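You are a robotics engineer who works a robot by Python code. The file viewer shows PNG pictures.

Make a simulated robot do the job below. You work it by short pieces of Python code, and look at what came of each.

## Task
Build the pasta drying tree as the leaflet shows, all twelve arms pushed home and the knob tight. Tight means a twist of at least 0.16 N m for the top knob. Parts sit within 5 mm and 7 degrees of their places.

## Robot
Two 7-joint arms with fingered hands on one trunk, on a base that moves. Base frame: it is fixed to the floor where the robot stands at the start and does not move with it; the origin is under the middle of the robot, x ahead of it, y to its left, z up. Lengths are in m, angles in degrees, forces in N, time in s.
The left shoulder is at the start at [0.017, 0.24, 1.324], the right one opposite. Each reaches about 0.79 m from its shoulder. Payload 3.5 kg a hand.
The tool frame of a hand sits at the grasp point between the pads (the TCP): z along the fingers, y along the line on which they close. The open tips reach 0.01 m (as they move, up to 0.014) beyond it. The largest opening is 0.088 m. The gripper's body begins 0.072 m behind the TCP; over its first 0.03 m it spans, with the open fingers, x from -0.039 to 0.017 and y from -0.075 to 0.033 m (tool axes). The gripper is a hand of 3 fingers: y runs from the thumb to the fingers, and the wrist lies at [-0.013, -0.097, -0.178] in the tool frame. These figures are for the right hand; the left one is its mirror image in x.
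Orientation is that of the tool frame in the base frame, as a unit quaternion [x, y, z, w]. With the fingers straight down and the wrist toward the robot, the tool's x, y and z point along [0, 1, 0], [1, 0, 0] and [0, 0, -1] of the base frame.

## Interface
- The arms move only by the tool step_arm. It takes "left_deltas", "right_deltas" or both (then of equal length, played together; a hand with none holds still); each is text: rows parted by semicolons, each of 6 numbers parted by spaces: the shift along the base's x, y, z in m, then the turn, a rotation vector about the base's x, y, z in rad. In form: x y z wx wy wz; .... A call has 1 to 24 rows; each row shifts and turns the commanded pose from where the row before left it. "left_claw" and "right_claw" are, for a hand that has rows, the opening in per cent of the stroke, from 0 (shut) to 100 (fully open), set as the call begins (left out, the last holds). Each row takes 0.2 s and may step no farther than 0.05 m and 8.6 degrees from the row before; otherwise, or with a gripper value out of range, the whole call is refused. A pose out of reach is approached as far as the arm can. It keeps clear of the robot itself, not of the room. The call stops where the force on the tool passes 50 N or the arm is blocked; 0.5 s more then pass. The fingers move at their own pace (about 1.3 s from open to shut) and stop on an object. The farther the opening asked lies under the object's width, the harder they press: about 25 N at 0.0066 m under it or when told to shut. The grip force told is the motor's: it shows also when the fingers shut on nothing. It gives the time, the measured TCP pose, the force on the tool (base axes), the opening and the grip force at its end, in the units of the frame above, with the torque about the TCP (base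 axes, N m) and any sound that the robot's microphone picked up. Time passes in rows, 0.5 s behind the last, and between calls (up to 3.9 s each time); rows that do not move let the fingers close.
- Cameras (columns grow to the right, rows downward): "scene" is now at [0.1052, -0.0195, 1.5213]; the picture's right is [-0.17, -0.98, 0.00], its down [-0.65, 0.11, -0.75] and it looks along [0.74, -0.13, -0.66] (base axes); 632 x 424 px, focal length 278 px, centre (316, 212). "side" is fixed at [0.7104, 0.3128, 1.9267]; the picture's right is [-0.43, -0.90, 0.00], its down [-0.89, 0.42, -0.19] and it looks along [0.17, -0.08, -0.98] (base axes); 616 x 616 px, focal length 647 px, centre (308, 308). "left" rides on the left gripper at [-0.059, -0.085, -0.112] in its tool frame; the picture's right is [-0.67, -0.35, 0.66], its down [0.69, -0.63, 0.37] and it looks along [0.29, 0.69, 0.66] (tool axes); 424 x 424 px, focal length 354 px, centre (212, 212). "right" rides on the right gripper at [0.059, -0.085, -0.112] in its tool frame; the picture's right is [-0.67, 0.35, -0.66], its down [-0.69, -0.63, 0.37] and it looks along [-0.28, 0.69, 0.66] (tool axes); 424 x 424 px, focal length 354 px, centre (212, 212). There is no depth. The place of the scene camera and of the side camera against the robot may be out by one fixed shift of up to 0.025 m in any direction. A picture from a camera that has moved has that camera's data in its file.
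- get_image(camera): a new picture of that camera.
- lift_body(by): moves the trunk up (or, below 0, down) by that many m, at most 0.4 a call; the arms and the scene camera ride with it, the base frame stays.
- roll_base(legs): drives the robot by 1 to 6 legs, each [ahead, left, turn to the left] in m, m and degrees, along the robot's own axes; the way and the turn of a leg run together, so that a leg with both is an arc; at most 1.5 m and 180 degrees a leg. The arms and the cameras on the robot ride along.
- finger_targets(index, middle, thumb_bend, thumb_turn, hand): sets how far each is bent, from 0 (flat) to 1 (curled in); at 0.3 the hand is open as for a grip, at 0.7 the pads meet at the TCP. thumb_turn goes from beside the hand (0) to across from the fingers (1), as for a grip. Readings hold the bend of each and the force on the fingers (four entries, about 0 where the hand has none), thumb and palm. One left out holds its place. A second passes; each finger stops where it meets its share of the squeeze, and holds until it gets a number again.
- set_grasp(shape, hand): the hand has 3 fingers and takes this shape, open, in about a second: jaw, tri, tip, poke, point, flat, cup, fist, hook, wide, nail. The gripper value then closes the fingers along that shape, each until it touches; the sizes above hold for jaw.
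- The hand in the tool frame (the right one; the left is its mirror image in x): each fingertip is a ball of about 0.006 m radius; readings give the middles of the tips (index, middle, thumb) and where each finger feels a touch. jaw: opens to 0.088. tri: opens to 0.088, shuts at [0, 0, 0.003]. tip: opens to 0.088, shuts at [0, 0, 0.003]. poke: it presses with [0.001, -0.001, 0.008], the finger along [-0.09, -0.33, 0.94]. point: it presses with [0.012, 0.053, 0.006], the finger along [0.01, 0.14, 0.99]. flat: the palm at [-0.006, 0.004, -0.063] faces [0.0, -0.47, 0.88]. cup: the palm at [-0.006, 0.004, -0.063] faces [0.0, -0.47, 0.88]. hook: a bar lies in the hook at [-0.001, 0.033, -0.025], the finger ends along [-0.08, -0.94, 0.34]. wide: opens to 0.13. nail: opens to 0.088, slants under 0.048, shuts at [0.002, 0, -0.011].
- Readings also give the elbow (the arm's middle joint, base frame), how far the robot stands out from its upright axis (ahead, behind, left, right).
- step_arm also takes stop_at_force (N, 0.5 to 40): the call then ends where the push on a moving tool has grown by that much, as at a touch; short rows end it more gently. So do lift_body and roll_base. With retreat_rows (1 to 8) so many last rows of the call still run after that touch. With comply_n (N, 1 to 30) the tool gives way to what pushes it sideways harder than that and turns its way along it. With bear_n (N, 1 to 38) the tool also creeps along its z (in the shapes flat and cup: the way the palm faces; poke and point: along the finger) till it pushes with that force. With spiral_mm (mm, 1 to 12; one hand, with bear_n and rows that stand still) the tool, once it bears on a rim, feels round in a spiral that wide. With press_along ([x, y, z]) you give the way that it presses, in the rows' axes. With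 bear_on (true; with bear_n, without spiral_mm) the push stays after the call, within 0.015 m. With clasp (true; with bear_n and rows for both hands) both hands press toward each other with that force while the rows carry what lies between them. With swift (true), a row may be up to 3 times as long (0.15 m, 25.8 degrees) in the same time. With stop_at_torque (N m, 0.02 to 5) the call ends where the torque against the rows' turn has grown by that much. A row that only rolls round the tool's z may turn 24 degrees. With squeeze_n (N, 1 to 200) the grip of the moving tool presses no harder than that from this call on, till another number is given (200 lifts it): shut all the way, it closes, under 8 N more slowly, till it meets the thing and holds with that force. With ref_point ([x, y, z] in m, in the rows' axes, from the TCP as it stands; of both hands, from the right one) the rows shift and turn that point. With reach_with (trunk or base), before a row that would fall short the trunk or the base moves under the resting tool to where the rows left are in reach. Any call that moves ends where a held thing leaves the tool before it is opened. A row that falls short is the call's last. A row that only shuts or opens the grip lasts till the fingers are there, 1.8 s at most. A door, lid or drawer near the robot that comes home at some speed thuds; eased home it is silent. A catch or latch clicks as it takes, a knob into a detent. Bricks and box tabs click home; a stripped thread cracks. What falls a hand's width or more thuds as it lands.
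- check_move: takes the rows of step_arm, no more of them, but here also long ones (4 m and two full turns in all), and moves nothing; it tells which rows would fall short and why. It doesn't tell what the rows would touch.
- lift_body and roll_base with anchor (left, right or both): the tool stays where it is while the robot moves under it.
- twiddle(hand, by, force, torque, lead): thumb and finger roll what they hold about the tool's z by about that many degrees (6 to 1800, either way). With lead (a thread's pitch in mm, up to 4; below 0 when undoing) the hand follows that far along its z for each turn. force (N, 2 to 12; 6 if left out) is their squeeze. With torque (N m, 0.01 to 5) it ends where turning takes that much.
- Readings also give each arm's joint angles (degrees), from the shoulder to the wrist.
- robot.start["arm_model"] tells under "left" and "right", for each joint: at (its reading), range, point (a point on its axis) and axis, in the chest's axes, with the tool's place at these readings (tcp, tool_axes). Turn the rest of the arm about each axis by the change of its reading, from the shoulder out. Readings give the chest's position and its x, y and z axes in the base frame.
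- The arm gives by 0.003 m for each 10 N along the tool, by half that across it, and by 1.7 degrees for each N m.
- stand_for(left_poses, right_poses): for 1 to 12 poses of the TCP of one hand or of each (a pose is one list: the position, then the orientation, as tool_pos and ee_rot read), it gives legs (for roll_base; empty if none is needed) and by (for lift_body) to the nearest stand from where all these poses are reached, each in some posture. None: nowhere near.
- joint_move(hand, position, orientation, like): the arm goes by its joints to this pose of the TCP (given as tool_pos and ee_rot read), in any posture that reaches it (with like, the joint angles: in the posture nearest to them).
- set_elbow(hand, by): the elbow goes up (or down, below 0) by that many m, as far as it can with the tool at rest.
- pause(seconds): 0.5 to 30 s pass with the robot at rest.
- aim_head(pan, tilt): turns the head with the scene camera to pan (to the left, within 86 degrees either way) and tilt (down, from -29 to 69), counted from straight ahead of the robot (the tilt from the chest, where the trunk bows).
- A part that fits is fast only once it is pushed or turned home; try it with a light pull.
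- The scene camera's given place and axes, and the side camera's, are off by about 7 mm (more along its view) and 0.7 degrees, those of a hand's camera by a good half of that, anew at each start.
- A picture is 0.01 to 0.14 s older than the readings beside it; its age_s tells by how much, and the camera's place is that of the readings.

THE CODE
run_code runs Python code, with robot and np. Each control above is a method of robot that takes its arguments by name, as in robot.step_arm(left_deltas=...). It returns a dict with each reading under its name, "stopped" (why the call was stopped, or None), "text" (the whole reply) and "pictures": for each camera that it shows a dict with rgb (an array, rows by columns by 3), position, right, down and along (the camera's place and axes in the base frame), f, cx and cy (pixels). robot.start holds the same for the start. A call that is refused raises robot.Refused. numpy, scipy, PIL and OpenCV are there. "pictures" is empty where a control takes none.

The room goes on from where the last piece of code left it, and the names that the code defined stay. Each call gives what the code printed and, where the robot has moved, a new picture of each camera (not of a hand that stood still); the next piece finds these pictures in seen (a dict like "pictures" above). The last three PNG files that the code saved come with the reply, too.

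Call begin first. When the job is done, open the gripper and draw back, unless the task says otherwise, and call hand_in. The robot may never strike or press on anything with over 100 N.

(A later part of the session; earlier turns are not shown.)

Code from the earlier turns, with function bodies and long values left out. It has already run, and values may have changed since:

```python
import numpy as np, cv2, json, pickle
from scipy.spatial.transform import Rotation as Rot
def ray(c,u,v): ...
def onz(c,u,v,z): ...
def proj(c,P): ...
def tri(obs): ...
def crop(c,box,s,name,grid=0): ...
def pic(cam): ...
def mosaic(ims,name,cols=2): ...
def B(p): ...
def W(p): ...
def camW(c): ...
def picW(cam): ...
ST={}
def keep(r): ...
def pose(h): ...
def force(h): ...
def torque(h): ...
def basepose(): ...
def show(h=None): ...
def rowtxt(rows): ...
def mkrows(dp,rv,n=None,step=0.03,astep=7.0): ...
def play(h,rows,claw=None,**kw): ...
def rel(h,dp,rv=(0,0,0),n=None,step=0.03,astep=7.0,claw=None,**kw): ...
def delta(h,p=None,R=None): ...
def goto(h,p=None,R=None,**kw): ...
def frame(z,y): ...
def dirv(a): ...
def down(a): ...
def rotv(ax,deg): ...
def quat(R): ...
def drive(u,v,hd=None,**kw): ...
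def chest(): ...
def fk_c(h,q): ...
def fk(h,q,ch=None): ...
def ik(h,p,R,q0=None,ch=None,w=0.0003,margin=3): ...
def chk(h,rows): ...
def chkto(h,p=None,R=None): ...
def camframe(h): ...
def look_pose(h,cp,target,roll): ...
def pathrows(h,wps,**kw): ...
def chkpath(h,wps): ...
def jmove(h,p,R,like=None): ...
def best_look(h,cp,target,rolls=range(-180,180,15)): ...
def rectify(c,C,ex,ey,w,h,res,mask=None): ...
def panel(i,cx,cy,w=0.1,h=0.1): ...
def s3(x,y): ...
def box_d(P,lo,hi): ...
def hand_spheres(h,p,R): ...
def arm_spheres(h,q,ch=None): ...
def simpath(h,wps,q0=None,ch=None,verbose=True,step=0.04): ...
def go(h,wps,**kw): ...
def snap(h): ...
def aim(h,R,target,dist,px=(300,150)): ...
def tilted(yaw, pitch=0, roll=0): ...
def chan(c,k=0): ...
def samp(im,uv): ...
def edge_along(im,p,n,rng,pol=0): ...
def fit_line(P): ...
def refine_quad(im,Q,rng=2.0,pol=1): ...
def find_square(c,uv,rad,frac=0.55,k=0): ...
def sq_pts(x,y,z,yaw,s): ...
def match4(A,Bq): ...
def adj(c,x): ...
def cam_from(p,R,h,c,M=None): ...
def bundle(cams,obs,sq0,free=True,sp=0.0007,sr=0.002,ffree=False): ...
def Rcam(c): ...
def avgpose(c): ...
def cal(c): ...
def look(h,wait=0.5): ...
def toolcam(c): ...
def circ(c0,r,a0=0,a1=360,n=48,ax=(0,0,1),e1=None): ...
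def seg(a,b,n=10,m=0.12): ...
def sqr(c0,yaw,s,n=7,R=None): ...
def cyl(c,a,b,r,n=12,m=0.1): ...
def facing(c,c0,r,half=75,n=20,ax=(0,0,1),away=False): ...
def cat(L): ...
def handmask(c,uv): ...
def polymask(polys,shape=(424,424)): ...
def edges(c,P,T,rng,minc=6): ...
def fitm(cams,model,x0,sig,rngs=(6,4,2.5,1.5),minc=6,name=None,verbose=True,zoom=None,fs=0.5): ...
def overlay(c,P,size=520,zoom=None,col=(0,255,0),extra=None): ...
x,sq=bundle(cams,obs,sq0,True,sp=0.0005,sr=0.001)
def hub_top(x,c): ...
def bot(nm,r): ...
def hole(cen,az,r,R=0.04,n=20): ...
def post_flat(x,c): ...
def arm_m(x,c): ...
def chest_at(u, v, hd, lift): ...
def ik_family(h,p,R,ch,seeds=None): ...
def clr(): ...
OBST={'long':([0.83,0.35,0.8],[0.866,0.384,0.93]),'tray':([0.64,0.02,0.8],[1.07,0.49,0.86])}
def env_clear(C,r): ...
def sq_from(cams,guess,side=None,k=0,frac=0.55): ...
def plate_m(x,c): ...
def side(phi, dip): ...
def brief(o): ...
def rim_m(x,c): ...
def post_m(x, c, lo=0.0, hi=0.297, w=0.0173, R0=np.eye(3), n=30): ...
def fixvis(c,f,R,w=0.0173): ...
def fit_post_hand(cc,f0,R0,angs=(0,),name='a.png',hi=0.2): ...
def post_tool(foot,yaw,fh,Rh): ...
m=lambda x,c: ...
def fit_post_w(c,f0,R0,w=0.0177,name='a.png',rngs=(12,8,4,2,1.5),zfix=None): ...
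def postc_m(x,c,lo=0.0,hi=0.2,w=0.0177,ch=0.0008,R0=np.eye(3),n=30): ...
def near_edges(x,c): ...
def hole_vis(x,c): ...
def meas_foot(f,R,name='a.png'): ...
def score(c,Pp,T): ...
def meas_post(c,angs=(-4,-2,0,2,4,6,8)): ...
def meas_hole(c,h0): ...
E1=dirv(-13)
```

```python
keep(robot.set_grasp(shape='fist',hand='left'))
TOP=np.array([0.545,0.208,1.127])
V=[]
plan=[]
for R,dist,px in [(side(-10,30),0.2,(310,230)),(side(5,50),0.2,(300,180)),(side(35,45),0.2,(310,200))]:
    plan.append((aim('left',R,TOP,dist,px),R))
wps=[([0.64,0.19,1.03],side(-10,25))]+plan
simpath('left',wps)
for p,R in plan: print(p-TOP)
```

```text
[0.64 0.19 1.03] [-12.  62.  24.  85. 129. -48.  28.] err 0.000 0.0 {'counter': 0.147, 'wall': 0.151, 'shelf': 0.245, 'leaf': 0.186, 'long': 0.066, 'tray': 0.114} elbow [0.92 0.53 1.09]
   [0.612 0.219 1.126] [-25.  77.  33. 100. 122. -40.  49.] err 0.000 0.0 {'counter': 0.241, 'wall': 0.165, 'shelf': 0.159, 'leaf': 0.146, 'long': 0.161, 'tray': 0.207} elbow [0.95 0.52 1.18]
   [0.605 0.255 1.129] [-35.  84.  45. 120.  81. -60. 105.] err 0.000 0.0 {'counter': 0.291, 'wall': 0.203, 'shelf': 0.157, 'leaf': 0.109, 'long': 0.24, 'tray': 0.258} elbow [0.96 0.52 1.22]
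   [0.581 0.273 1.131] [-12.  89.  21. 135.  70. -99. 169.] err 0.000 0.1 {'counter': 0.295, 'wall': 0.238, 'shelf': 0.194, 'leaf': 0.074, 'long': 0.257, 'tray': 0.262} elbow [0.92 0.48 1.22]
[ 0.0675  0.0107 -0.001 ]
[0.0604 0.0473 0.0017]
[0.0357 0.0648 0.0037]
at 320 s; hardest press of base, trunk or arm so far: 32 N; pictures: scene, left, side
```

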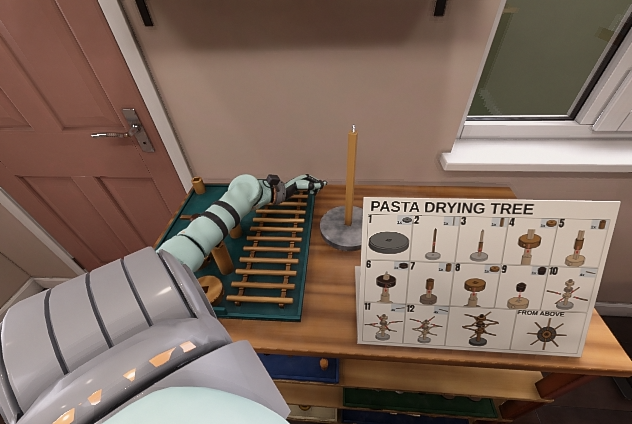

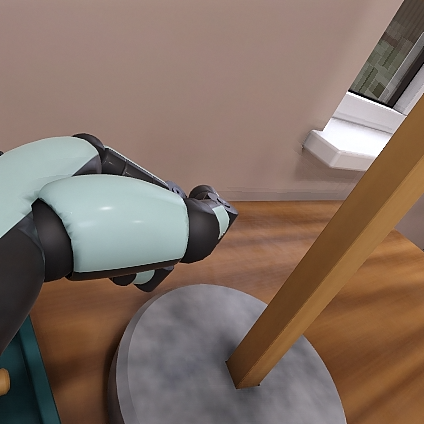

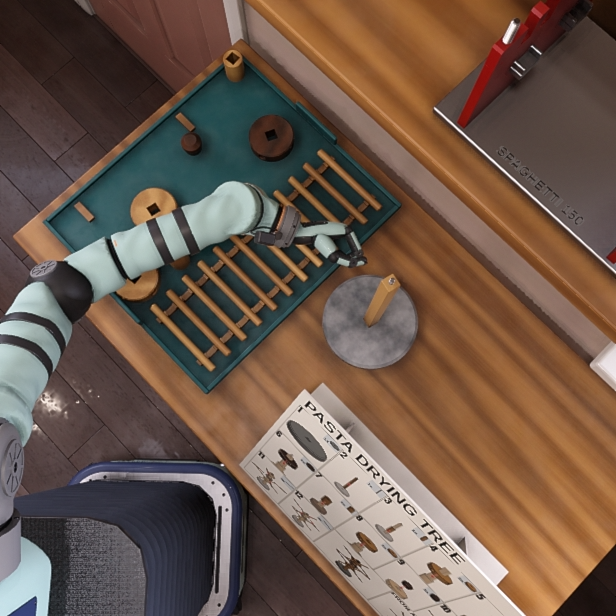

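```python
plan[2]=(aim('left',side(22,45),TOP,0.2,(310,200)),side(22,45))
cfoot=look('left',0)
r=go('left',[wps[0]])
V=[]
for w in plan:
    r=go('left',[w]); 
    if r is None or r['stopped']: break
    V.append(look('left'))
show('left'); clr()
def top_m(x,c,w=0.0177): return sqr(x[:3],x[3],w-0.0006,9)
xt=fitm(V,top_m,[0.545,0.208,1.127,77],[.004,.004,.004,2],rngs=(8,5,3,1.5),name='a.png',zoom=90)
```

```text
left p [0.5945 0.2633 1.1308] y [ 0.372 -0.928 -0.004] z [-0.655 -0.26  -0.71 ] F [-0.3  0.2 -1. ] T [ 0.01 -0.04  0.02] open 0.0001 grip 0.0 q [-43.6, 90.6, 46.8, 129.0, 64.4, -67.9, 145.2]
left {'counter': 0.297, 'wall': 0.239, 'shelf': 0.194, 'leaf': 0.092, 'long': 0.281, 'tray': 0.264} elbow [0.95 0.52 1.26]
right {'counter': 0.313, 'wall': 0.661, 'shelf': 0.551, 'leaf': 0.271, 'long': 0.709, 'tray': 0.512} elbow [0.31 0.95 0.94]
fit [ 0.5439  0.2089  1.1236 77.4069] sd [0.0001 0.0002 0.0002 0.7846] n 108 med|r| 0.44 inl 0.81
at 326 s; hardest press of base, trunk or arm so far: 32 N; pictures: scene, left, side, a.png
```

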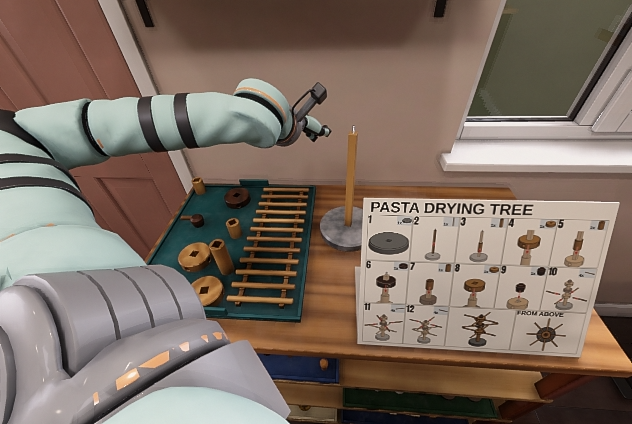

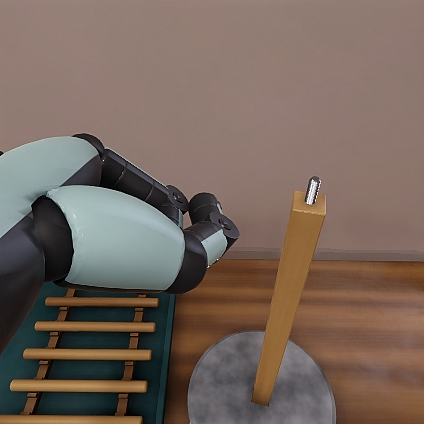

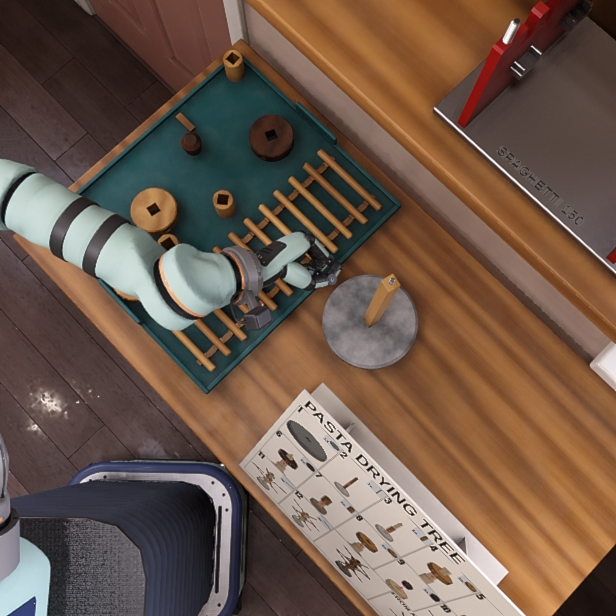

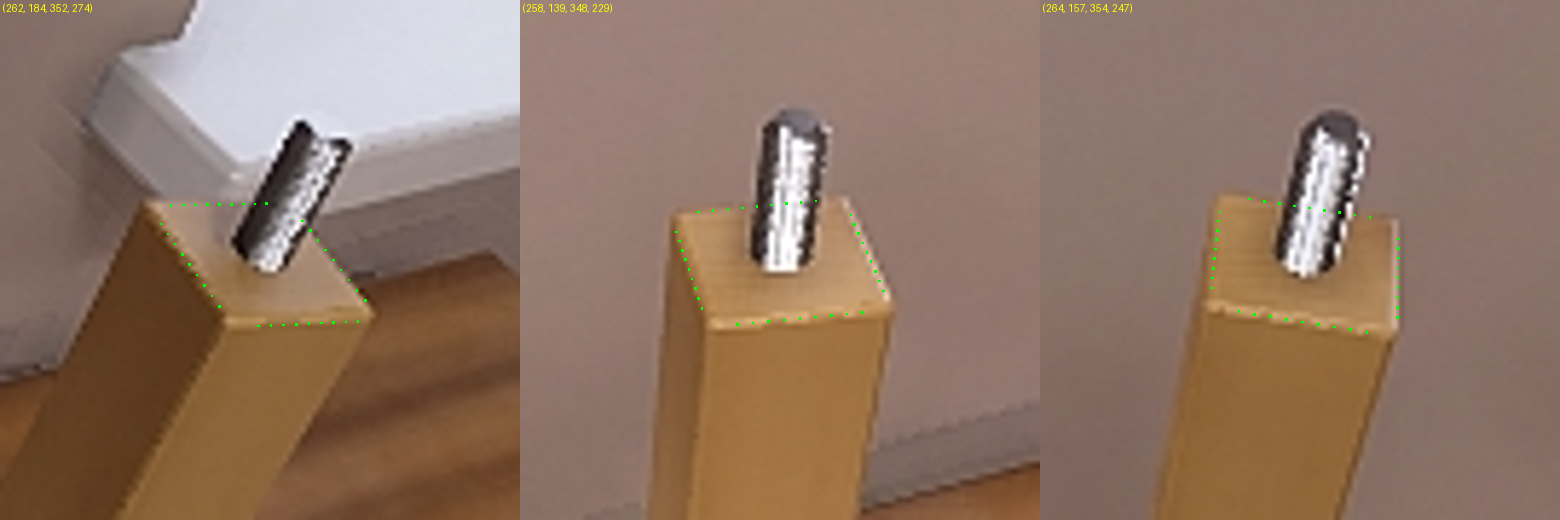

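```python
POSTTOP=xt[:3].copy()
OBST['post']=([0.533,0.197,0.8],[0.556,0.22,1.14])
sp=sq['long'][:3]+[0.001,0.002,0]
PHI=3; DP=35
Rg=side(PHI,DP); pg=np.r_[sp[:2],0.868]
wps=[([0.70,0.27,1.12],side(10,45)),([0.89,0.37,1.02],Rg),(pg-Rg[:,2]*0.06,Rg),(pg,Rg),(pg+[0,0,0.15],Rg),([0.66,0.22,1.19],side(PHI-4,DP)),([0.544,0.209,1.18],side(PHI-4,DP)),([0.544,0.209,0.89],side(PHI-4,DP))]
simpath('left',wps); print(chkpath('left',wps))
```

```text
[0.7  0.27 1.12] [-51.  68.  58. 122.  85. -52.  92.] err 0.000 0.0 {'counter': 0.285, 'wall': 0.24, 'shelf': 0.199, 'leaf': 0.129, 'long': 0.224, 'tray': 0.251, 'post': 0.096} elbow [1.  0.6 1.2]
   [0.89 0.37 1.02] [-49.  31.  64. 103. 134. -72.  26.] err 0.000 0.0 {'counter': 0.184, 'wall': 0.261, 'shelf': 0.228, 'leaf': 0.206, 'long': 0.089, 'tray': 0.15, 'post': 0.182} elbow [0.98 0.75 1.08]
   [0.898 0.371 0.902] [-38.  25.  58.  88. 130. -75.  10.] err 0.000 0.0 {'counter': 0.066, 'wall': 0.34, 'shelf': 0.391, 'leaf': 0.363, 'long': 0.033, 'tray': 0.032, 'post': 0.348} elbow [0.94 0.74 1.03]
   [0.849 0.368 0.868] [-34.  20.  53.  92. 121. -70.   9.] err 0.000 0.0 {'counter': 0.032, 'wall': 0.338, 'shelf': 0.465, 'leaf': 0.326, 'long': 0.01, 'tray': -0.002, 'post': 0.305} elbow [0.91 0.75 1.  ]
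   [0.849 0.368 1.018] [-48.  29.  61. 111. 126. -67.  31.] err 0.000 0.0 {'counter': 0.082, 'wall': 0.338, 'shelf': 0.347, 'leaf': 0.318, 'long': 0.01, 'tray': 0.048, 'post': 0.305} elbow [0.97 0.76 1.07]
   [0.66 0.22 1.19] [-36.  77.  54. 104. 111. -52.  70.] err 0.000 0.0 {'counter': 0.206, 'wall': 0.187, 'shelf': 0.113, 'leaf': 0.197, 'long': 0.107, 'tray': 0.172, 'post': 0.111} elbow [0.97 0.54 1.2 ]
   [0.544 0.209 1.18 ] [-31.  99.  34. 105.  92. -30.  93.] err 0.000 0.0 {'counter': 0.344, 'wall': 0.176, 'shelf': 0.113, 'leaf': 0.146, 'long': 0.272, 'tray': 0.314, 'post': 0.04} elbow [0.92 0.49 1.28]
   [0.544 0.209 0.89 ] [ -0.  65. -16.  89.  52. -10.  85.] err 0.000 0.0 {'counter': 0.054, 'wall': 0.176, 'shelf': 0.145, 'leaf': 0.088, 'long': 0.059, 'tray': 0.042, 'post': 0.017} elbow [0.89 0.49 1.09]
every row is in reach
left fingertips at the last pose, as now bent (base frame): [[0.876, 0.163, 0.921], [0.882, 0.167, 0.911], [0.85, 0.135, 0.912]]
at 326 s; hardest press of base, trunk or arm so far: 32 N; pictures: scene, side
```

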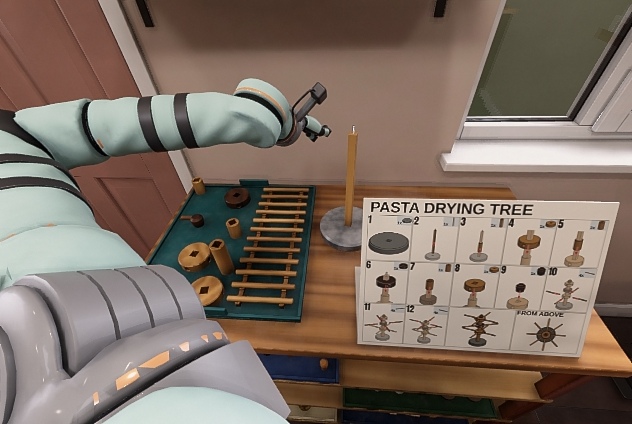

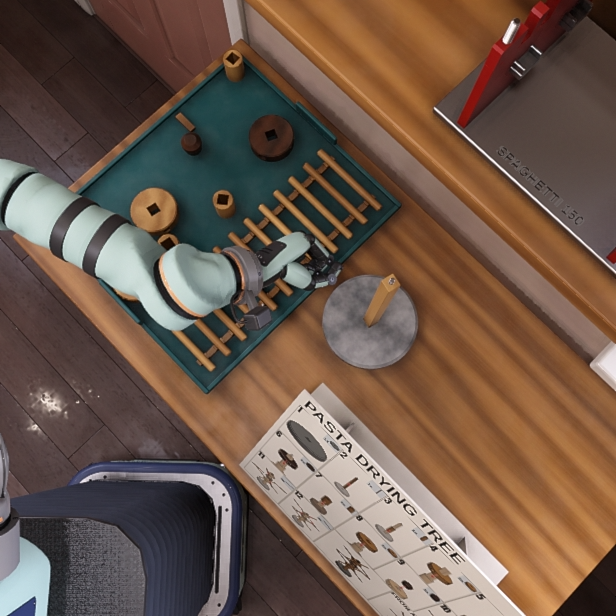

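```python
r=go('left',wps[:1]); keep(robot.set_grasp(shape='jaw',hand='left'))
r=go('left',wps[1:3],claw=70); show('left'); clr()
c=look('left')
OPENL=polymask([[(0,145),(85,128),(150,150),(218,195),(212,235),(185,250),(190,290),(275,330),(290,375),(250,395),(140,365),(50,305),(0,365)]])
c['mask']=OPENL
def sleeve_m(x,c,Ln=0.099,R0=np.eye(3),r=0.017,sqon=True,boton=True):
    # x: centre of the top face, rotation vector
    R=Rot.from_rotvec(x[3:6]).as_matrix()@R0; t=np.asarray(x[:3]); z=R[:,2]
    L=[cyl(c,t-z*0.002,t-z*(Ln-0.002),r,max(8,int(Ln/0.005)),0.03),facing(c,t-z*0.0008,r-0.0001,65,14,z,away=True)]
    if boton: L.append(facing(c,t-z*(Ln-0.001),r,70,16,z))
    if sqon: L.append(sqr(t,0,0.0185,7,R=R))
    return cat(L)
R0=rotv([0,0,1],sq['long'][3])
xs=fitm([c],lambda x,c: sleeve_m(x,c,R0=R0),np.r_[sp,0,0,0],[.004,.004,.002,1e-5,1e-5,.03],rngs=(10,6,3,1.5),name='a.png')
```

```text
left p [0.8964 0.3731 0.9038] y [ 0.047 -0.999 -0.   ] z [-0.816 -0.039 -0.576] F [ 0.2 -1.2  0. ] T [-0.01  0.03  0.  ] open 0.0609 grip 0.1 q [-39.5, 25.2, 57.1, 88.6, 131.3, -74.3, 9.3]
left {'counter': 0.068, 'wall': 0.342, 'shelf': 0.437, 'leaf': 0.363, 'long': 0.032, 'tray': 0.034, 'post': 0.353} elbow [0.94 0.75 1.03]
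right {'counter': 0.314, 'wall': 0.661, 'shelf': 0.551, 'leaf': 0.271, 'long': 0.709, 'tray': 0.511, 'post': 0.575} elbow [0.31 0.95 0.94]
fit [ 0.847   0.3664  0.9267 -0.      0.      0.003 ] sd [0.0002 0.0002 0.0002 0.     0.     0.0146] n 81 med|r| 0.10 inl 1.00
at 333 s; hardest press of base, trunk or arm so far: 32 N; pictures: scene, left, side, a.png
```

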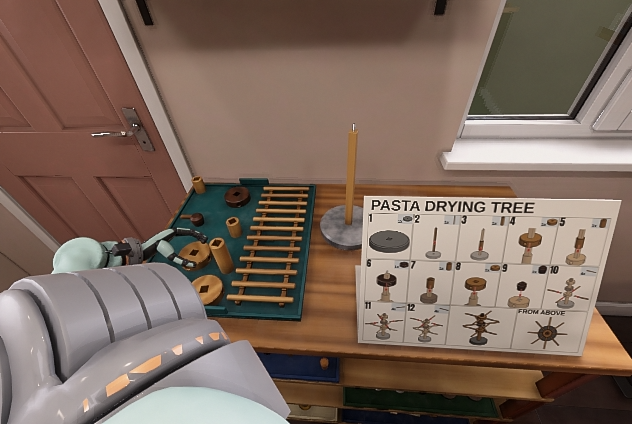

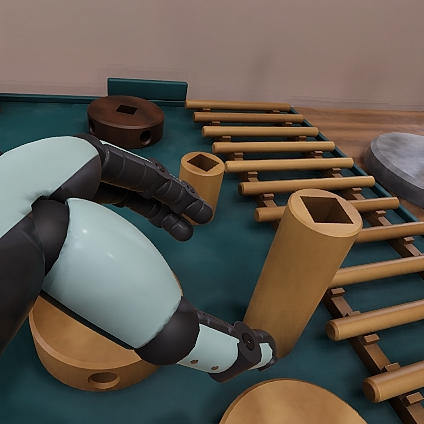

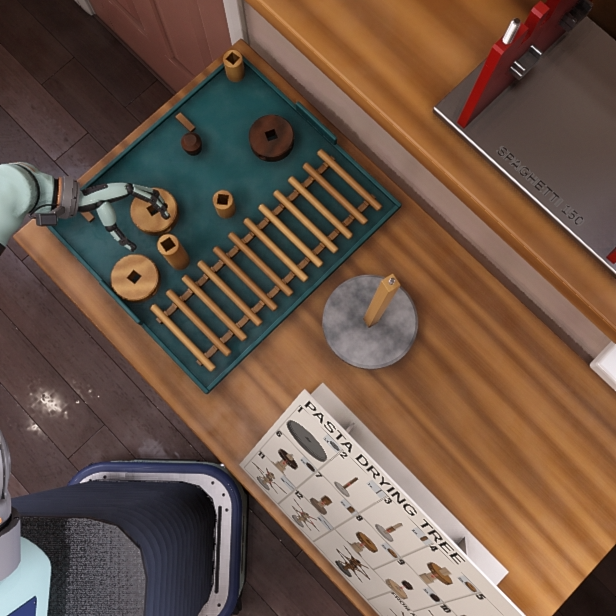

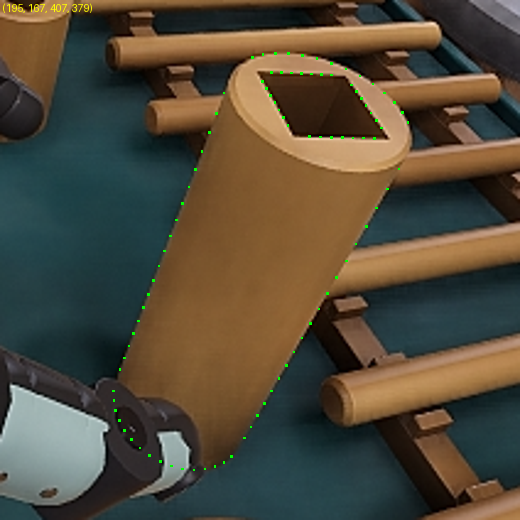

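```python
PAD=np.array([0.001,-0.0005,0.003])
d=np.r_[xs[:2],0.869]-(c['tp']+c['tR']@PAD)
r=rel('left',d,n=8,stop_at_force=3); show('left')
r=rel('left',[0,0,0],n=4,claw=33); show('left'); print(ST['left_finger forces'],ST['left_fingertips'],ST.get('left_touch'),ST['left_bend'])
```

```text
left p [0.8485 0.3641 0.8708] y [ 0.049 -0.999  0.003] z [-0.819 -0.042 -0.572] F [ 0.2  0.7 -0.6] T [0.01 0.02 0.  ] open 0.0609 grip 0.0 q [-34.2, 20.7, 53.3, 91.7, 122.0, -69.7, 9.3]
left p [0.8475 0.3625 0.8709] y [ 0.049 -0.999  0.003] z [-0.817 -0.042 -0.574] F [-0.  -0.9  1.6] T [-0.02 -0.02  0.01] open 0.0279 grip 1.3 q [-34.2, 20.7, 53.3, 91.8, 122.0, -69.6, 9.5]
[1.2, 1.0, 0.1, 0.1, 1.8, 0.1] [[-0.0052, 0.0185, 0.004], [0.0102, 0.0197, 0.0037], [0.0002, -0.023, 0.0033]] [[-0.0037, 0.0154, 0.0022], [0.0094, 0.015, 0.0034], [0.0003, -0.0182, 0.003]] [0.57, 0.57, 0.56, 1.0]
at 338 s; hardest press of base, trunk or arm so far: 32 N; pictures: scene, left, side
```

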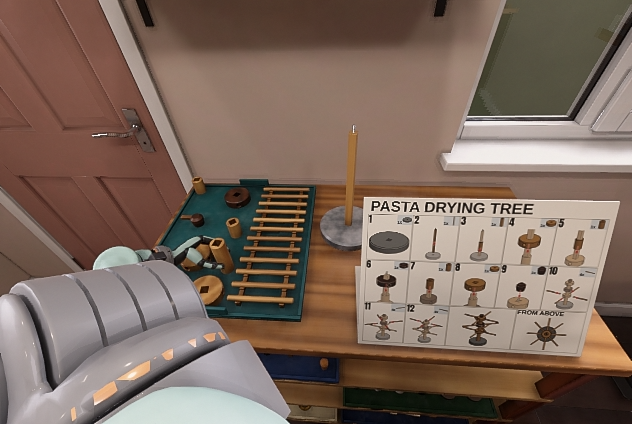

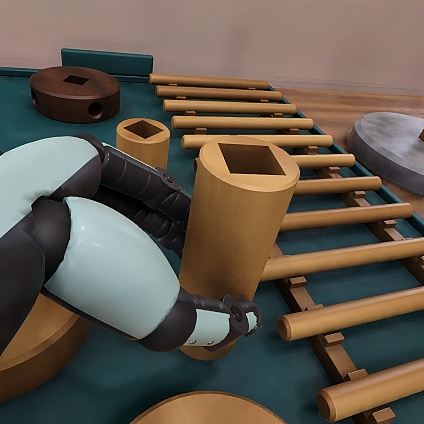

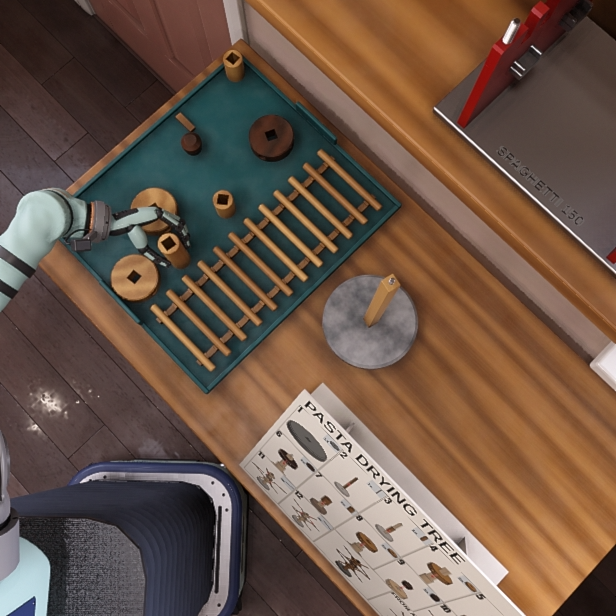

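```python
r=rel('left',[0,0,0],n=5,claw=28); show('left'); print(ST['left_finger forces'],ST['left_fingertips'])
if ST['left_grasp_force']>6:
    c=look('left',0); t_h=c['tR'].T@(xs[:3]-c['tp']); R_h=c['tR'].T@R0
    r=rel('left',[0,0,0.03],n=4); r=rel('left',[0,0,0.07],n=4); show('left')
    SLVM=polymask([[(0,145),(85,128),(150,150),(196,195),(182,262),(182,288),(250,295),(268,320),(250,340),(215,354),(140,358),(50,305),(0,365)]])
    for i in range(5):
        c=look('left',0.9); tc=toolcam(c); tc['mask']=SLVM
        x=fitm([tc],lambda x,c: sleeve_m(x,c,R0=R_h),np.r_[t_h,0,0,0],[.004,.004,.004,.05,.05,.05],rngs=(12,6,3,1.5),name='a.png',verbose=False)
        R=Rot.from_rotvec(x[3:]).as_matrix()@R_h; print(x[:3]-R[:,2]*0.099,np.degrees(x[3:]),ST['left_finger forces'])
```

```text
left p [0.8476 0.3626 0.8708] y [ 0.049 -0.999  0.003] z [-0.817 -0.042 -0.574] F [ 0.5 -0.7  0.4] T [-0.03  0.01  0.  ] open 0.0269 grip 8.3 q [-34.2, 20.7, 53.3, 91.8, 122.0, -69.6, 9.5]
[5.7, 3.7, 0.1, 0.0, 9.4, 0.1] [[-0.0048, 0.0192, 0.0032], [0.0091, 0.0194, 0.003], [0.0001, -0.0211, 0.0013]]
left p [0.8489 0.3641 0.9716] y [ 0.049 -0.999  0.004] z [-0.816 -0.042 -0.577] F [-1.9 -0.1 -0.1] T [-0.03  0.04  0.03] open 0.027 grip 11.1 q [-43.9, 27.0, 57.1, 105.4, 124.5, -66.7, 23.9]
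[ 0.0333 -0.0007  0.0267] [-2.6696 -3.2855 -2.118 ] [5.9, 4.0, 0.0, 0.0, 10.1, 0.0]
[ 0.0335 -0.0007  0.0262] [-2.6901 -2.715  -2.2647] [5.9, 4.4, 0.0, 0.0, 10.6, 0.0]
[ 0.0335 -0.0007  0.0262] [-2.6932 -2.7165 -2.2701] [5.9, 4.3, 0.1, 0.0, 10.5, 0.0]
[ 0.0335 -0.0007  0.0262] [-2.6856 -2.7193 -2.2699] [5.9, 4.4, 0.0, 0.0, 10.4, 0.0]
[ 0.0335 -0.0007  0.0262] [-2.6773 -2.7165 -2.2499] [5.9, 4.3, 0.1, 0.1, 10.4, 0.0]
at 347 s; hardest press of base, trunk or arm so far: 32 N; pictures: scene, left, side, a.png
```

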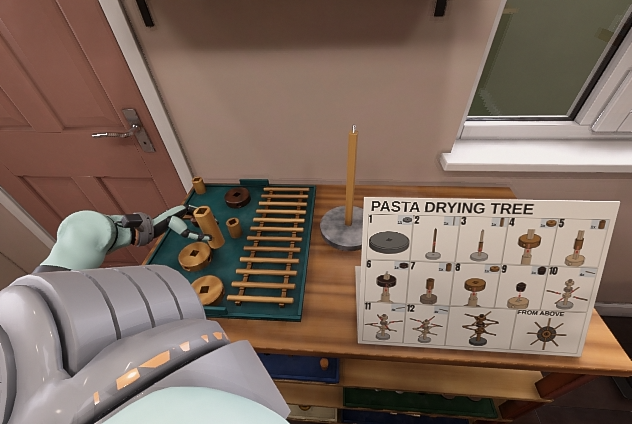

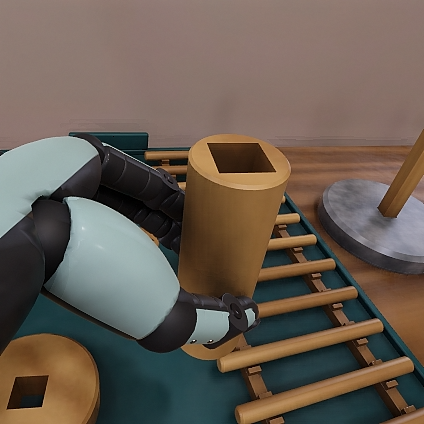

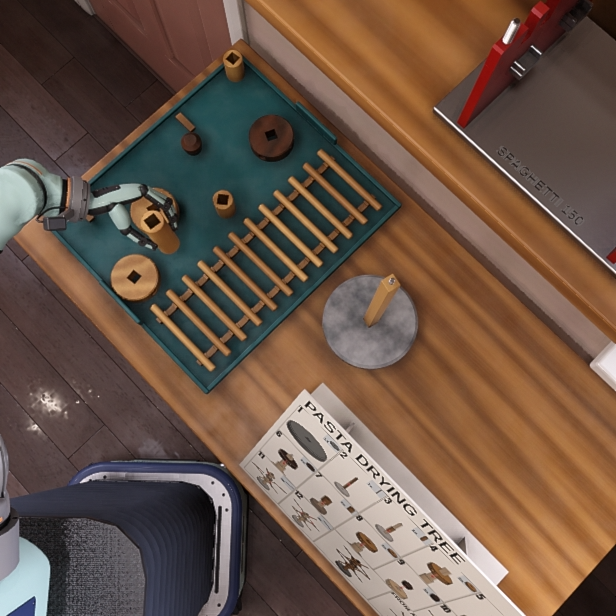

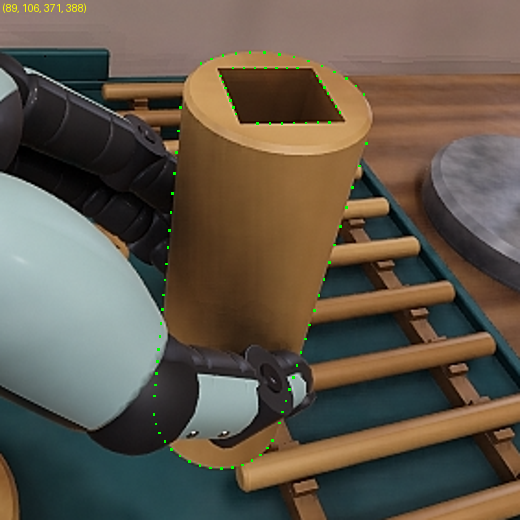

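```python
t_h=x[:3].copy(); R_h=R.copy(); LN_=0.099
OBST.pop('long',None)
def part_goal(bottom,yaw,t_h,R_h,Ln):
    # tool pose for the part upright, its square at yaw (mod 90, nearest to the present), bottom centre at 'bottom'
    Rn=pose('left')[1]@R_h; y0=np.degrees(np.arctan2(Rn[1,0],Rn[0,0])); y=y0+((yaw-y0+45)%90-45)
    R=rotv([0,0,1],y)@R_h.T; return np.asarray(bottom)+[0,0,Ln]-R@t_h,R
p,R=part_goal(POSTTOP+[0.045,-0.005,0.028],77.2,t_h,R_h,LN_)
wps=[([0.78,0.3,1.12],None),([0.66,0.22,1.19],R),(p,R)]
simpath('left',wps); r=go('left',wps,step=0.025); show('left'); clr()
c=look('left'); c['mask']=SLVM
def in_hand(c,model,t_h,R_h,mask,name='a.png',rngs=(8,5,3,1.5)):
    tc=toolcam(c); tc['mask']=mask
    x=fitm([tc],lambda x,c: model(x,c,R0=R_h),np.r_[t_h,0,0,0],[.004,.004,.004,.05,.05,.05],rngs=rngs,name=name)
    return x[:3],Rot.from_rotvec(x[3:]).as_matrix()@R_h
t_h,R_h=in_hand(c,sleeve_m,t_h,R_h,SLVM)
def posttop_m(x,c,w=0.0177,ch=0.0008,Ln=0.12):
    # x: top centre (3), yaw, lean u, lean v
    R=Rot.from_rotvec([-x[5],x[4],0]).as_matrix()@rotv([0,0,1],x[3]); t=np.asarray(x[:3]); L=[]
    N=[np.array(v,float) for v in([1,0,0],[0,1,0],[-1,0,0],[0,-1,0])]; Z=np.array([0,0,1.]); vis=c['vis']
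    for k in range(4):
        a,b=N[k],N[(k+1)%4]; va,vb=vis[k],vis[(k+1)%4]
        pa=a*w/2+b*(w/2-ch); pb=b*w/2+a*(w/2-ch)
        cs=[] if (va and vb) else ([pb] if va else ([pa] if vb else []))
        for cor in cs: L.append(seg(t+R@(cor-Z*0.002),t+R@(cor-Z*Ln),24,0.02))
        if not va and c.get('topvis',True):
            L.append(seg(t+R@(a*(w/2-ch*0.7)+b*w/2),t+R@(a*(w/2-ch*0.7)-b*w/2),9,0.15))
    return cat(L)
def fit_top(c,x0,name='b.png',zs=0.0008,rngs=(6,4,2,1.5),topvis=True,Ln=0.12):
    cc=fixvis(c,np.asarray(x0[:3]),rotv([0,0,1],x0[3])); cc['topvis']=topvis
    return fitm([cc],lambda x,c: posttop_m(x,c,Ln=Ln),x0,[.004,.004,zs,0.3,.02,.02],rngs=rngs,name=name)
xt=fit_top(c,np.r_[POSTTOP,77.2,0,0],zs=0.003)
```

```text
[0.78 0.3  1.12] [-48.  50.  64. 114. 118. -58.  53.] err 0.000 0.0 {'counter': 0.174, 'wall': 0.269, 'shelf': 0.226, 'leaf': 0.254, 'tray': 0.14, 'post': 0.221} elbow [1.   0.67 1.13]
   [0.66 0.22 1.19] [-38.  80.  55. 102. 117. -52.  64.] err 0.000 0.0 {'counter': 0.281, 'wall': 0.185, 'shelf': 0.103, 'leaf': 0.201, 'tray': 0.268, 'post': 0.108} elbow [0.97 0.54 1.22]
   [0.589 0.203 1.194] [-37.  94.  45. 100. 111. -39.  71.] err 0.000 0.0 {'counter': 0.359, 'wall': 0.169, 'shelf': 0.088, 'leaf': 0.173, 'tray': 0.328, 'post': 0.065} elbow [0.94 0.5  1.26]
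left p [0.5874 0.2018 1.1946] y [-0.079 -0.997  0.014] z [-0.786  0.053 -0.616] F [-0.1  0.  -0.2] T [-0.03 -0.01  0.  ] open 0.0275 grip 10.4 q [-35.0, 92.6, 45.0, 100.6, 110.6, -41.3, 71.5]
left {'counter': 0.36, 'wall': 0.17, 'shelf': 0.088, 'leaf': 0.173, 'tray': 0.329, 'post': 0.066} elbow [0.93 0.5  1.26]
right {'counter': 0.314, 'wall': 0.662, 'shelf': 0.552, 'leaf': 0.271, 'tray': 0.512, 'post': 0.575} elbow [0.31 0.95 0.94]
fit [-0.0439  0.0005 -0.0353 -0.     -0.0164 -0.006 ] sd [0.0001 0.0003 0.0002 0.0089 0.0018 0.0067] n 66 med|r| 0.15 inl 0.95
fit [ 0.5448  0.2085  1.1262 77.2396 -0.009  -0.0061] sd [0.0009 0.0006 0.0013 0.3053 0.0122 0.0097] n 55 med|r| 0.10 inl 0.93
at 352 s; hardest press of base, trunk or arm so far: 32 N; pictures: scene, left, side, a.png, b.png
```

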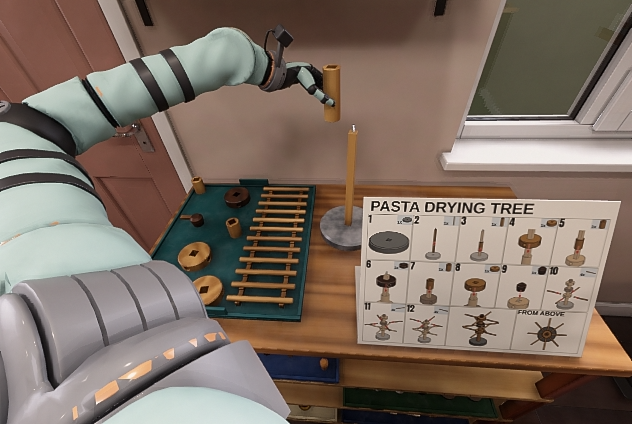

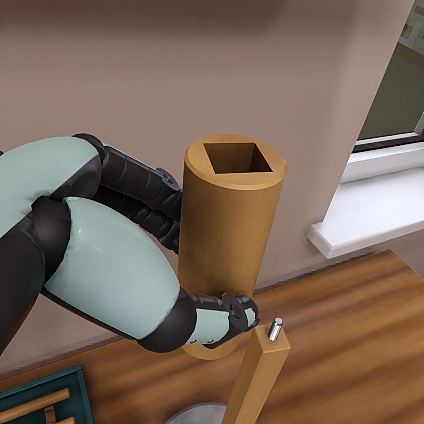

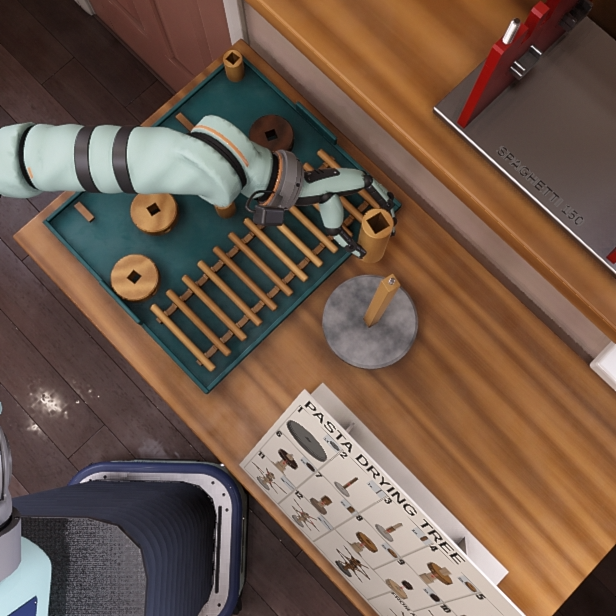

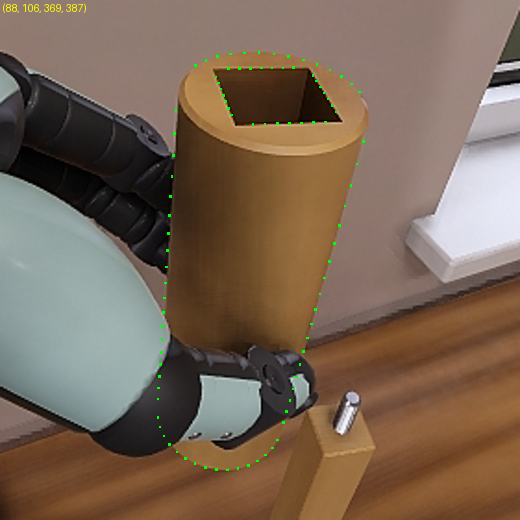

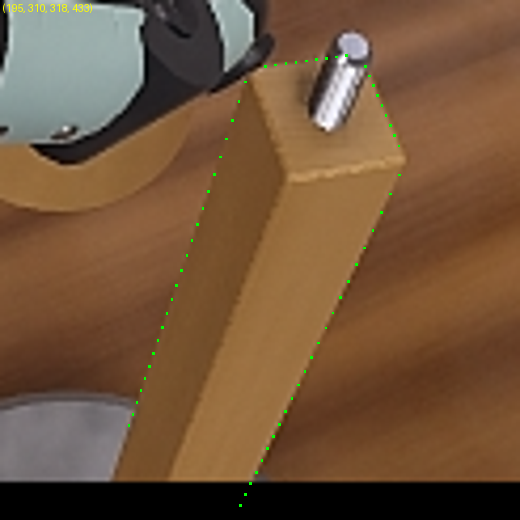

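```python
def part_now(c,t_h,R_h,Ln):
    R=c['tR']@R_h; t=c['tp']+c['tR']@t_h; return t-R[:,2]*Ln,R
def fix_rot(R,yaw,lean=(0,0)):
    y0=np.degrees(np.arctan2(R[1,0],R[0,0])); y=y0+((yaw-y0+45)%90-45)
    return Rot.from_matrix(Rot.from_rotvec([-lean[1],lean[0],0]).as_matrix()@rotv([0,0,1],y)@R.T).as_rotvec()
b,Rp=part_now(c,t_h,R_h,LN_); rv=fix_rot(Rp,77.2); print(b,np.degrees(rv))
PT=np.array([0.5445,0.2083,1.1252])
r=rel('left',PT+[0,0,0.026]-b,rv,n=8,ref_point=b-c['tp'])
r=rel('left',[0,0,-0.022],n=6,stop_at_force=1.5)
c=look('left'); c['mask']=polymask([[(0,145),(85,128),(300,120),(270,330),(235,365),(180,370),(50,305),(0,365)]])
t_h,R_h=in_hand(c,sleeve_m,t_h,R_h,SLVM)
xt2=fit_top(c,np.r_[PT,77.2,0,0],zs=1e-5,topvis=False)
b,Rp=part_now(c,t_h,R_h,LN_); print('bottom',b,'axis',Rp[:,2],'rv',np.degrees(fix_rot(Rp,77.2)),'off',xt2[:3]-b)
```

```text
[0.5871 0.2031 1.1505] [-0.0146 -0.8172  0.0533]
fit [-0.042   0.0012 -0.0367  0.0076 -0.0315  0.004 ] sd [0.0001 0.0003 0.0002 0.0085 0.0019 0.0069] n 62 med|r| 0.16 inl 0.95
fit [ 0.5448  0.2104  1.1252 77.2065 -0.0016 -0.0006] sd [0.001  0.0012 0.     0.2999 0.0106 0.0137] n 27 med|r| 0.12 inl 1.00
bottom [0.5439 0.2092 1.1291] axis [ 0.028  -0.0093  0.9996] rv [-0.5233 -1.6055  0.5665] off [ 0.0009  0.0012 -0.0039]
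at 356 s; hardest press of base, trunk or arm so far: 32 N; pictures: scene, left, side, a.png, b.png
```

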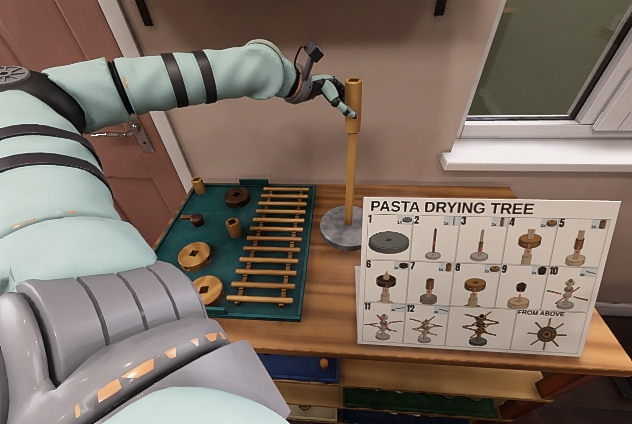

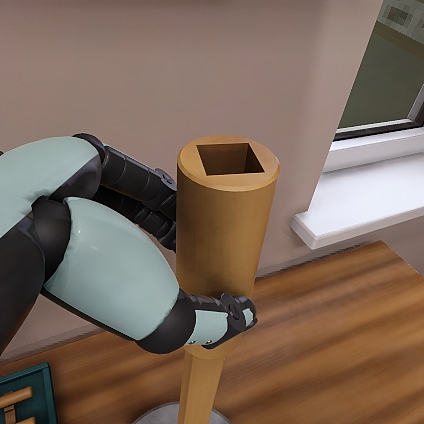

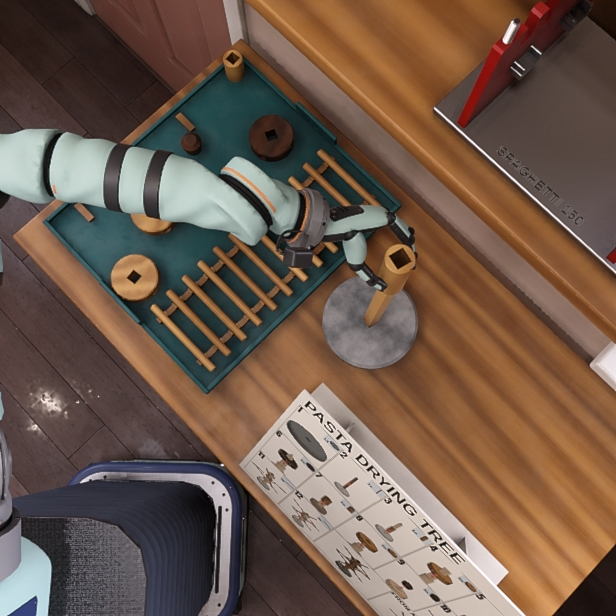

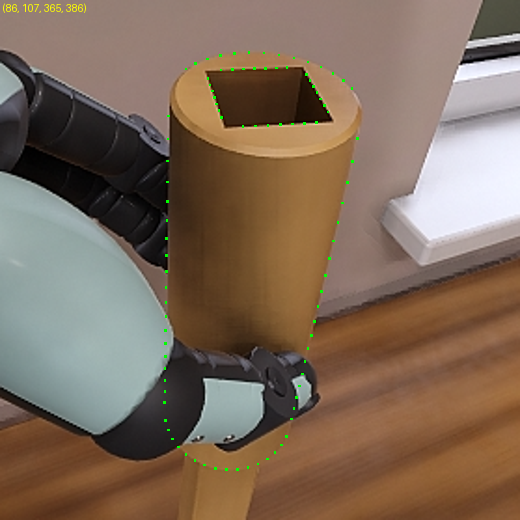

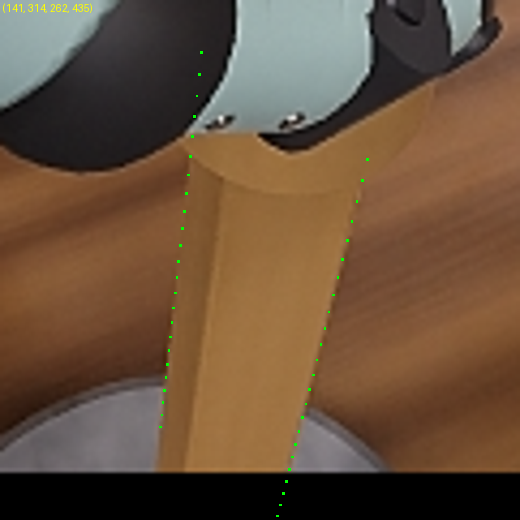

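```python
r=rel('left',[0.0005,-0.0003,0],fix_rot(Rp,77.2),n=3,ref_point=b-c['tp'])
r=rel('left',[0,0,-0.018],n=12,stop_at_force=1.5); show('left')
c=look('left'); t_h,R_h=in_hand(c,sleeve_m,t_h,R_h,SLVM,name=None)
b,Rp=part_now(c,t_h,R_h,LN_); print('bottom',b,'axis',Rp[:,2],'rv',np.degrees(fix_rot(Rp,77.2)),ST['left_mean force'])
```

```text
left p [0.5433 0.2083 1.1546] y [-0.064 -0.998  0.019] z [-0.76   0.036 -0.649] F [-0.7 -1.1  0. ] T [ 0.   -0.02  0.  ] open 0.0273 grip 10.2 q [-37.2, 101.8, 36.1, 104.1, 93.9, -28.1, 86.2]
fit [-0.0417  0.0015 -0.0369 -0.     -0.0043 -0.0087] sd [0.0001 0.0003 0.0002 0.0086 0.0022 0.0072] n 61 med|r| 0.21 inl 0.93
bottom [0.5448 0.2091 1.1112] axis [ 0.0038 -0.0025  1.    ] rv [-0.1436 -0.2173 -0.5866] [-0.01, 0.41, -0.38]
at 361 s; hardest press of base, trunk or arm so far: 32 N; pictures: scene, left, side
```

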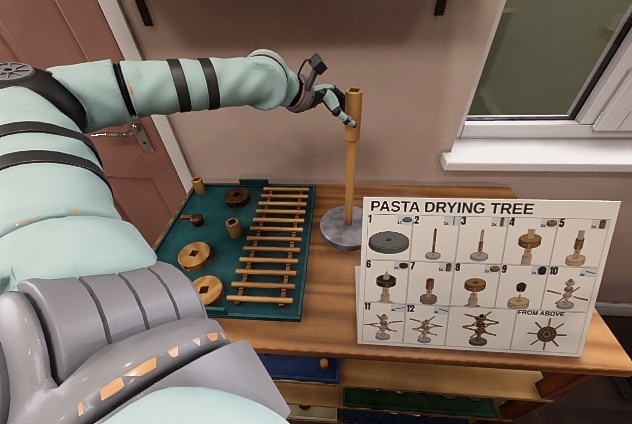

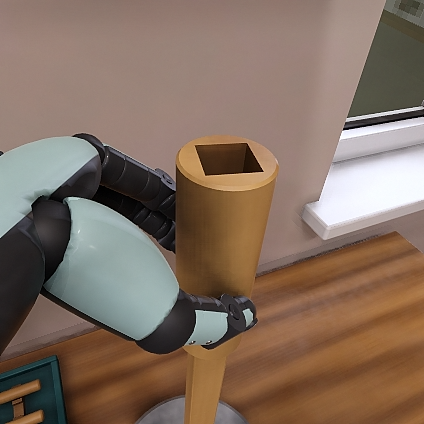

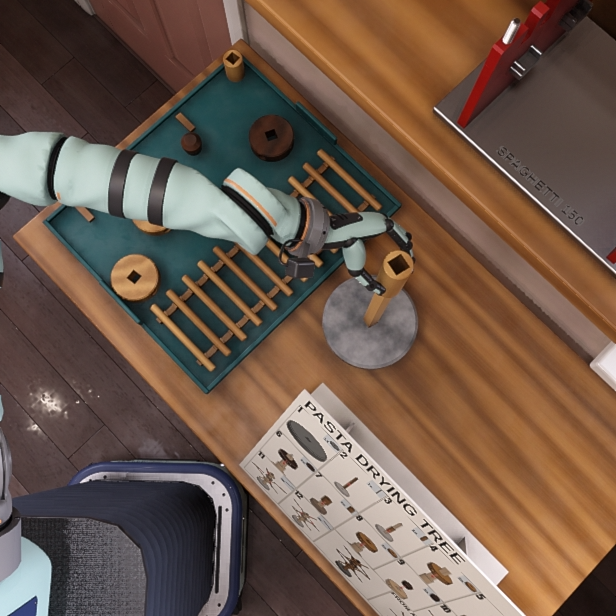

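```python
r=rel('left',[0,0,-0.03],n=6,stop_at_force=3)
r=keep(robot.set_elbow(hand='left',by=-0.09)); show('left'); clr()
simpath('left',[([0.5445,0.2085,1.0],None),([0.5445,0.2085,0.894],None)])
for i in range(4):
    r=rel('left',[0,0,-0.052],n=8,stop_at_force=3); show('left')
    if r['stopped']: break
clr()
```

```text
left p [0.5448 0.2094 1.1238] y [-0.066 -0.998  0.016] z [-0.757  0.04  -0.652] F [-0.8 -0.5 -0.4] T [0. 0. 0.] open 0.0273 grip 10.5 q [-10.7, 86.6, 18.0, 106.3, 86.3, -42.0, 87.7]
left {'counter': 0.291, 'wall': 0.177, 'shelf': 0.143, 'leaf': 0.117, 'tray': 0.271, 'post': 0.015} elbow [0.91 0.48 1.21]
right {'counter': 0.315, 'wall': 0.662, 'shelf': 0.552, 'leaf': 0.272, 'tray': 0.512, 'post': 0.576} elbow [0.31 0.95 0.94]
   [0.544 0.208 1.   ] [ -5.  71.   3. 102.  70. -34.  81.] err 0.000 0.0 {'counter': 0.165, 'wall': 0.175, 'shelf': 0.179, 'leaf': 0.089, 'tray': 0.157, 'post': 0.016} elbow [0.91 0.49 1.12]
   [0.544 0.208 0.894] [ -1.  61.  -7.  90.  66. -22.  67.] err 0.000 0.0 {'counter': 0.059, 'wall': 0.175, 'shelf': 0.305, 'leaf': 0.084, 'tray': 0.054, 'post': 0.017} elbow [0.88 0.5  1.07]
left p [0.5436 0.2094 1.0725] y [-0.067 -0.998  0.018] z [-0.758  0.039 -0.651] F [-0.2  0.2 -1.1] T [-0.02 -0.02 -0.01] open 0.0277 grip 11.4 q [-8.5, 81.2, 11.0, 105.9, 78.4, -38.0, 86.9]
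left p [0.5432 0.2086 1.021 ] y [-0.067 -0.998  0.018] z [-0.758  0.039 -0.651] F [-0.2  0.1  0.1] T [-0.05  0.02 -0.01] open 0.0264 grip 7.2 q [-6.4, 74.7, 5.2, 103.8, 71.7, -34.8, 84.1]
left p [0.5437 0.2105 0.9684] y [-0.065 -0.998  0.018] z [-0.758  0.038 -0.652] F [ 0.3 -0.7  0.1] T [-0.01  0.03 -0.01] open 0.0262 grip 5.7 q [-4.8, 68.6, 0.4, 99.8, 67.3, -30.6, 79.2]
left p [0.5434 0.2089 0.9173] y [-0.065 -0.998  0.018] z [-0.758  0.038 -0.651] F [-0.8 -1.6  0.7] T [-0.04 -0.01  0.  ] open 0.0262 grip 6.1 q [-2.9, 63.4, -4.8, 94.0, 64.9, -24.9, 72.4]
left {'counter': 0.084, 'wall': 0.177, 'shelf': 0.333, 'leaf': 0.09, 'tray': 0.078, 'post': 0.016} elbow [0.89 0.5  1.08]
right {'counter': 0.314, 'wall': 0.662, 'shelf': 0.551, 'leaf': 0.271, 'tray': 0.511, 'post': 0.575} elbow [0.31 0.95 0.94]
at 374 s; hardest press of base, trunk or arm so far: 32 N; pictures: scene, left, side
```

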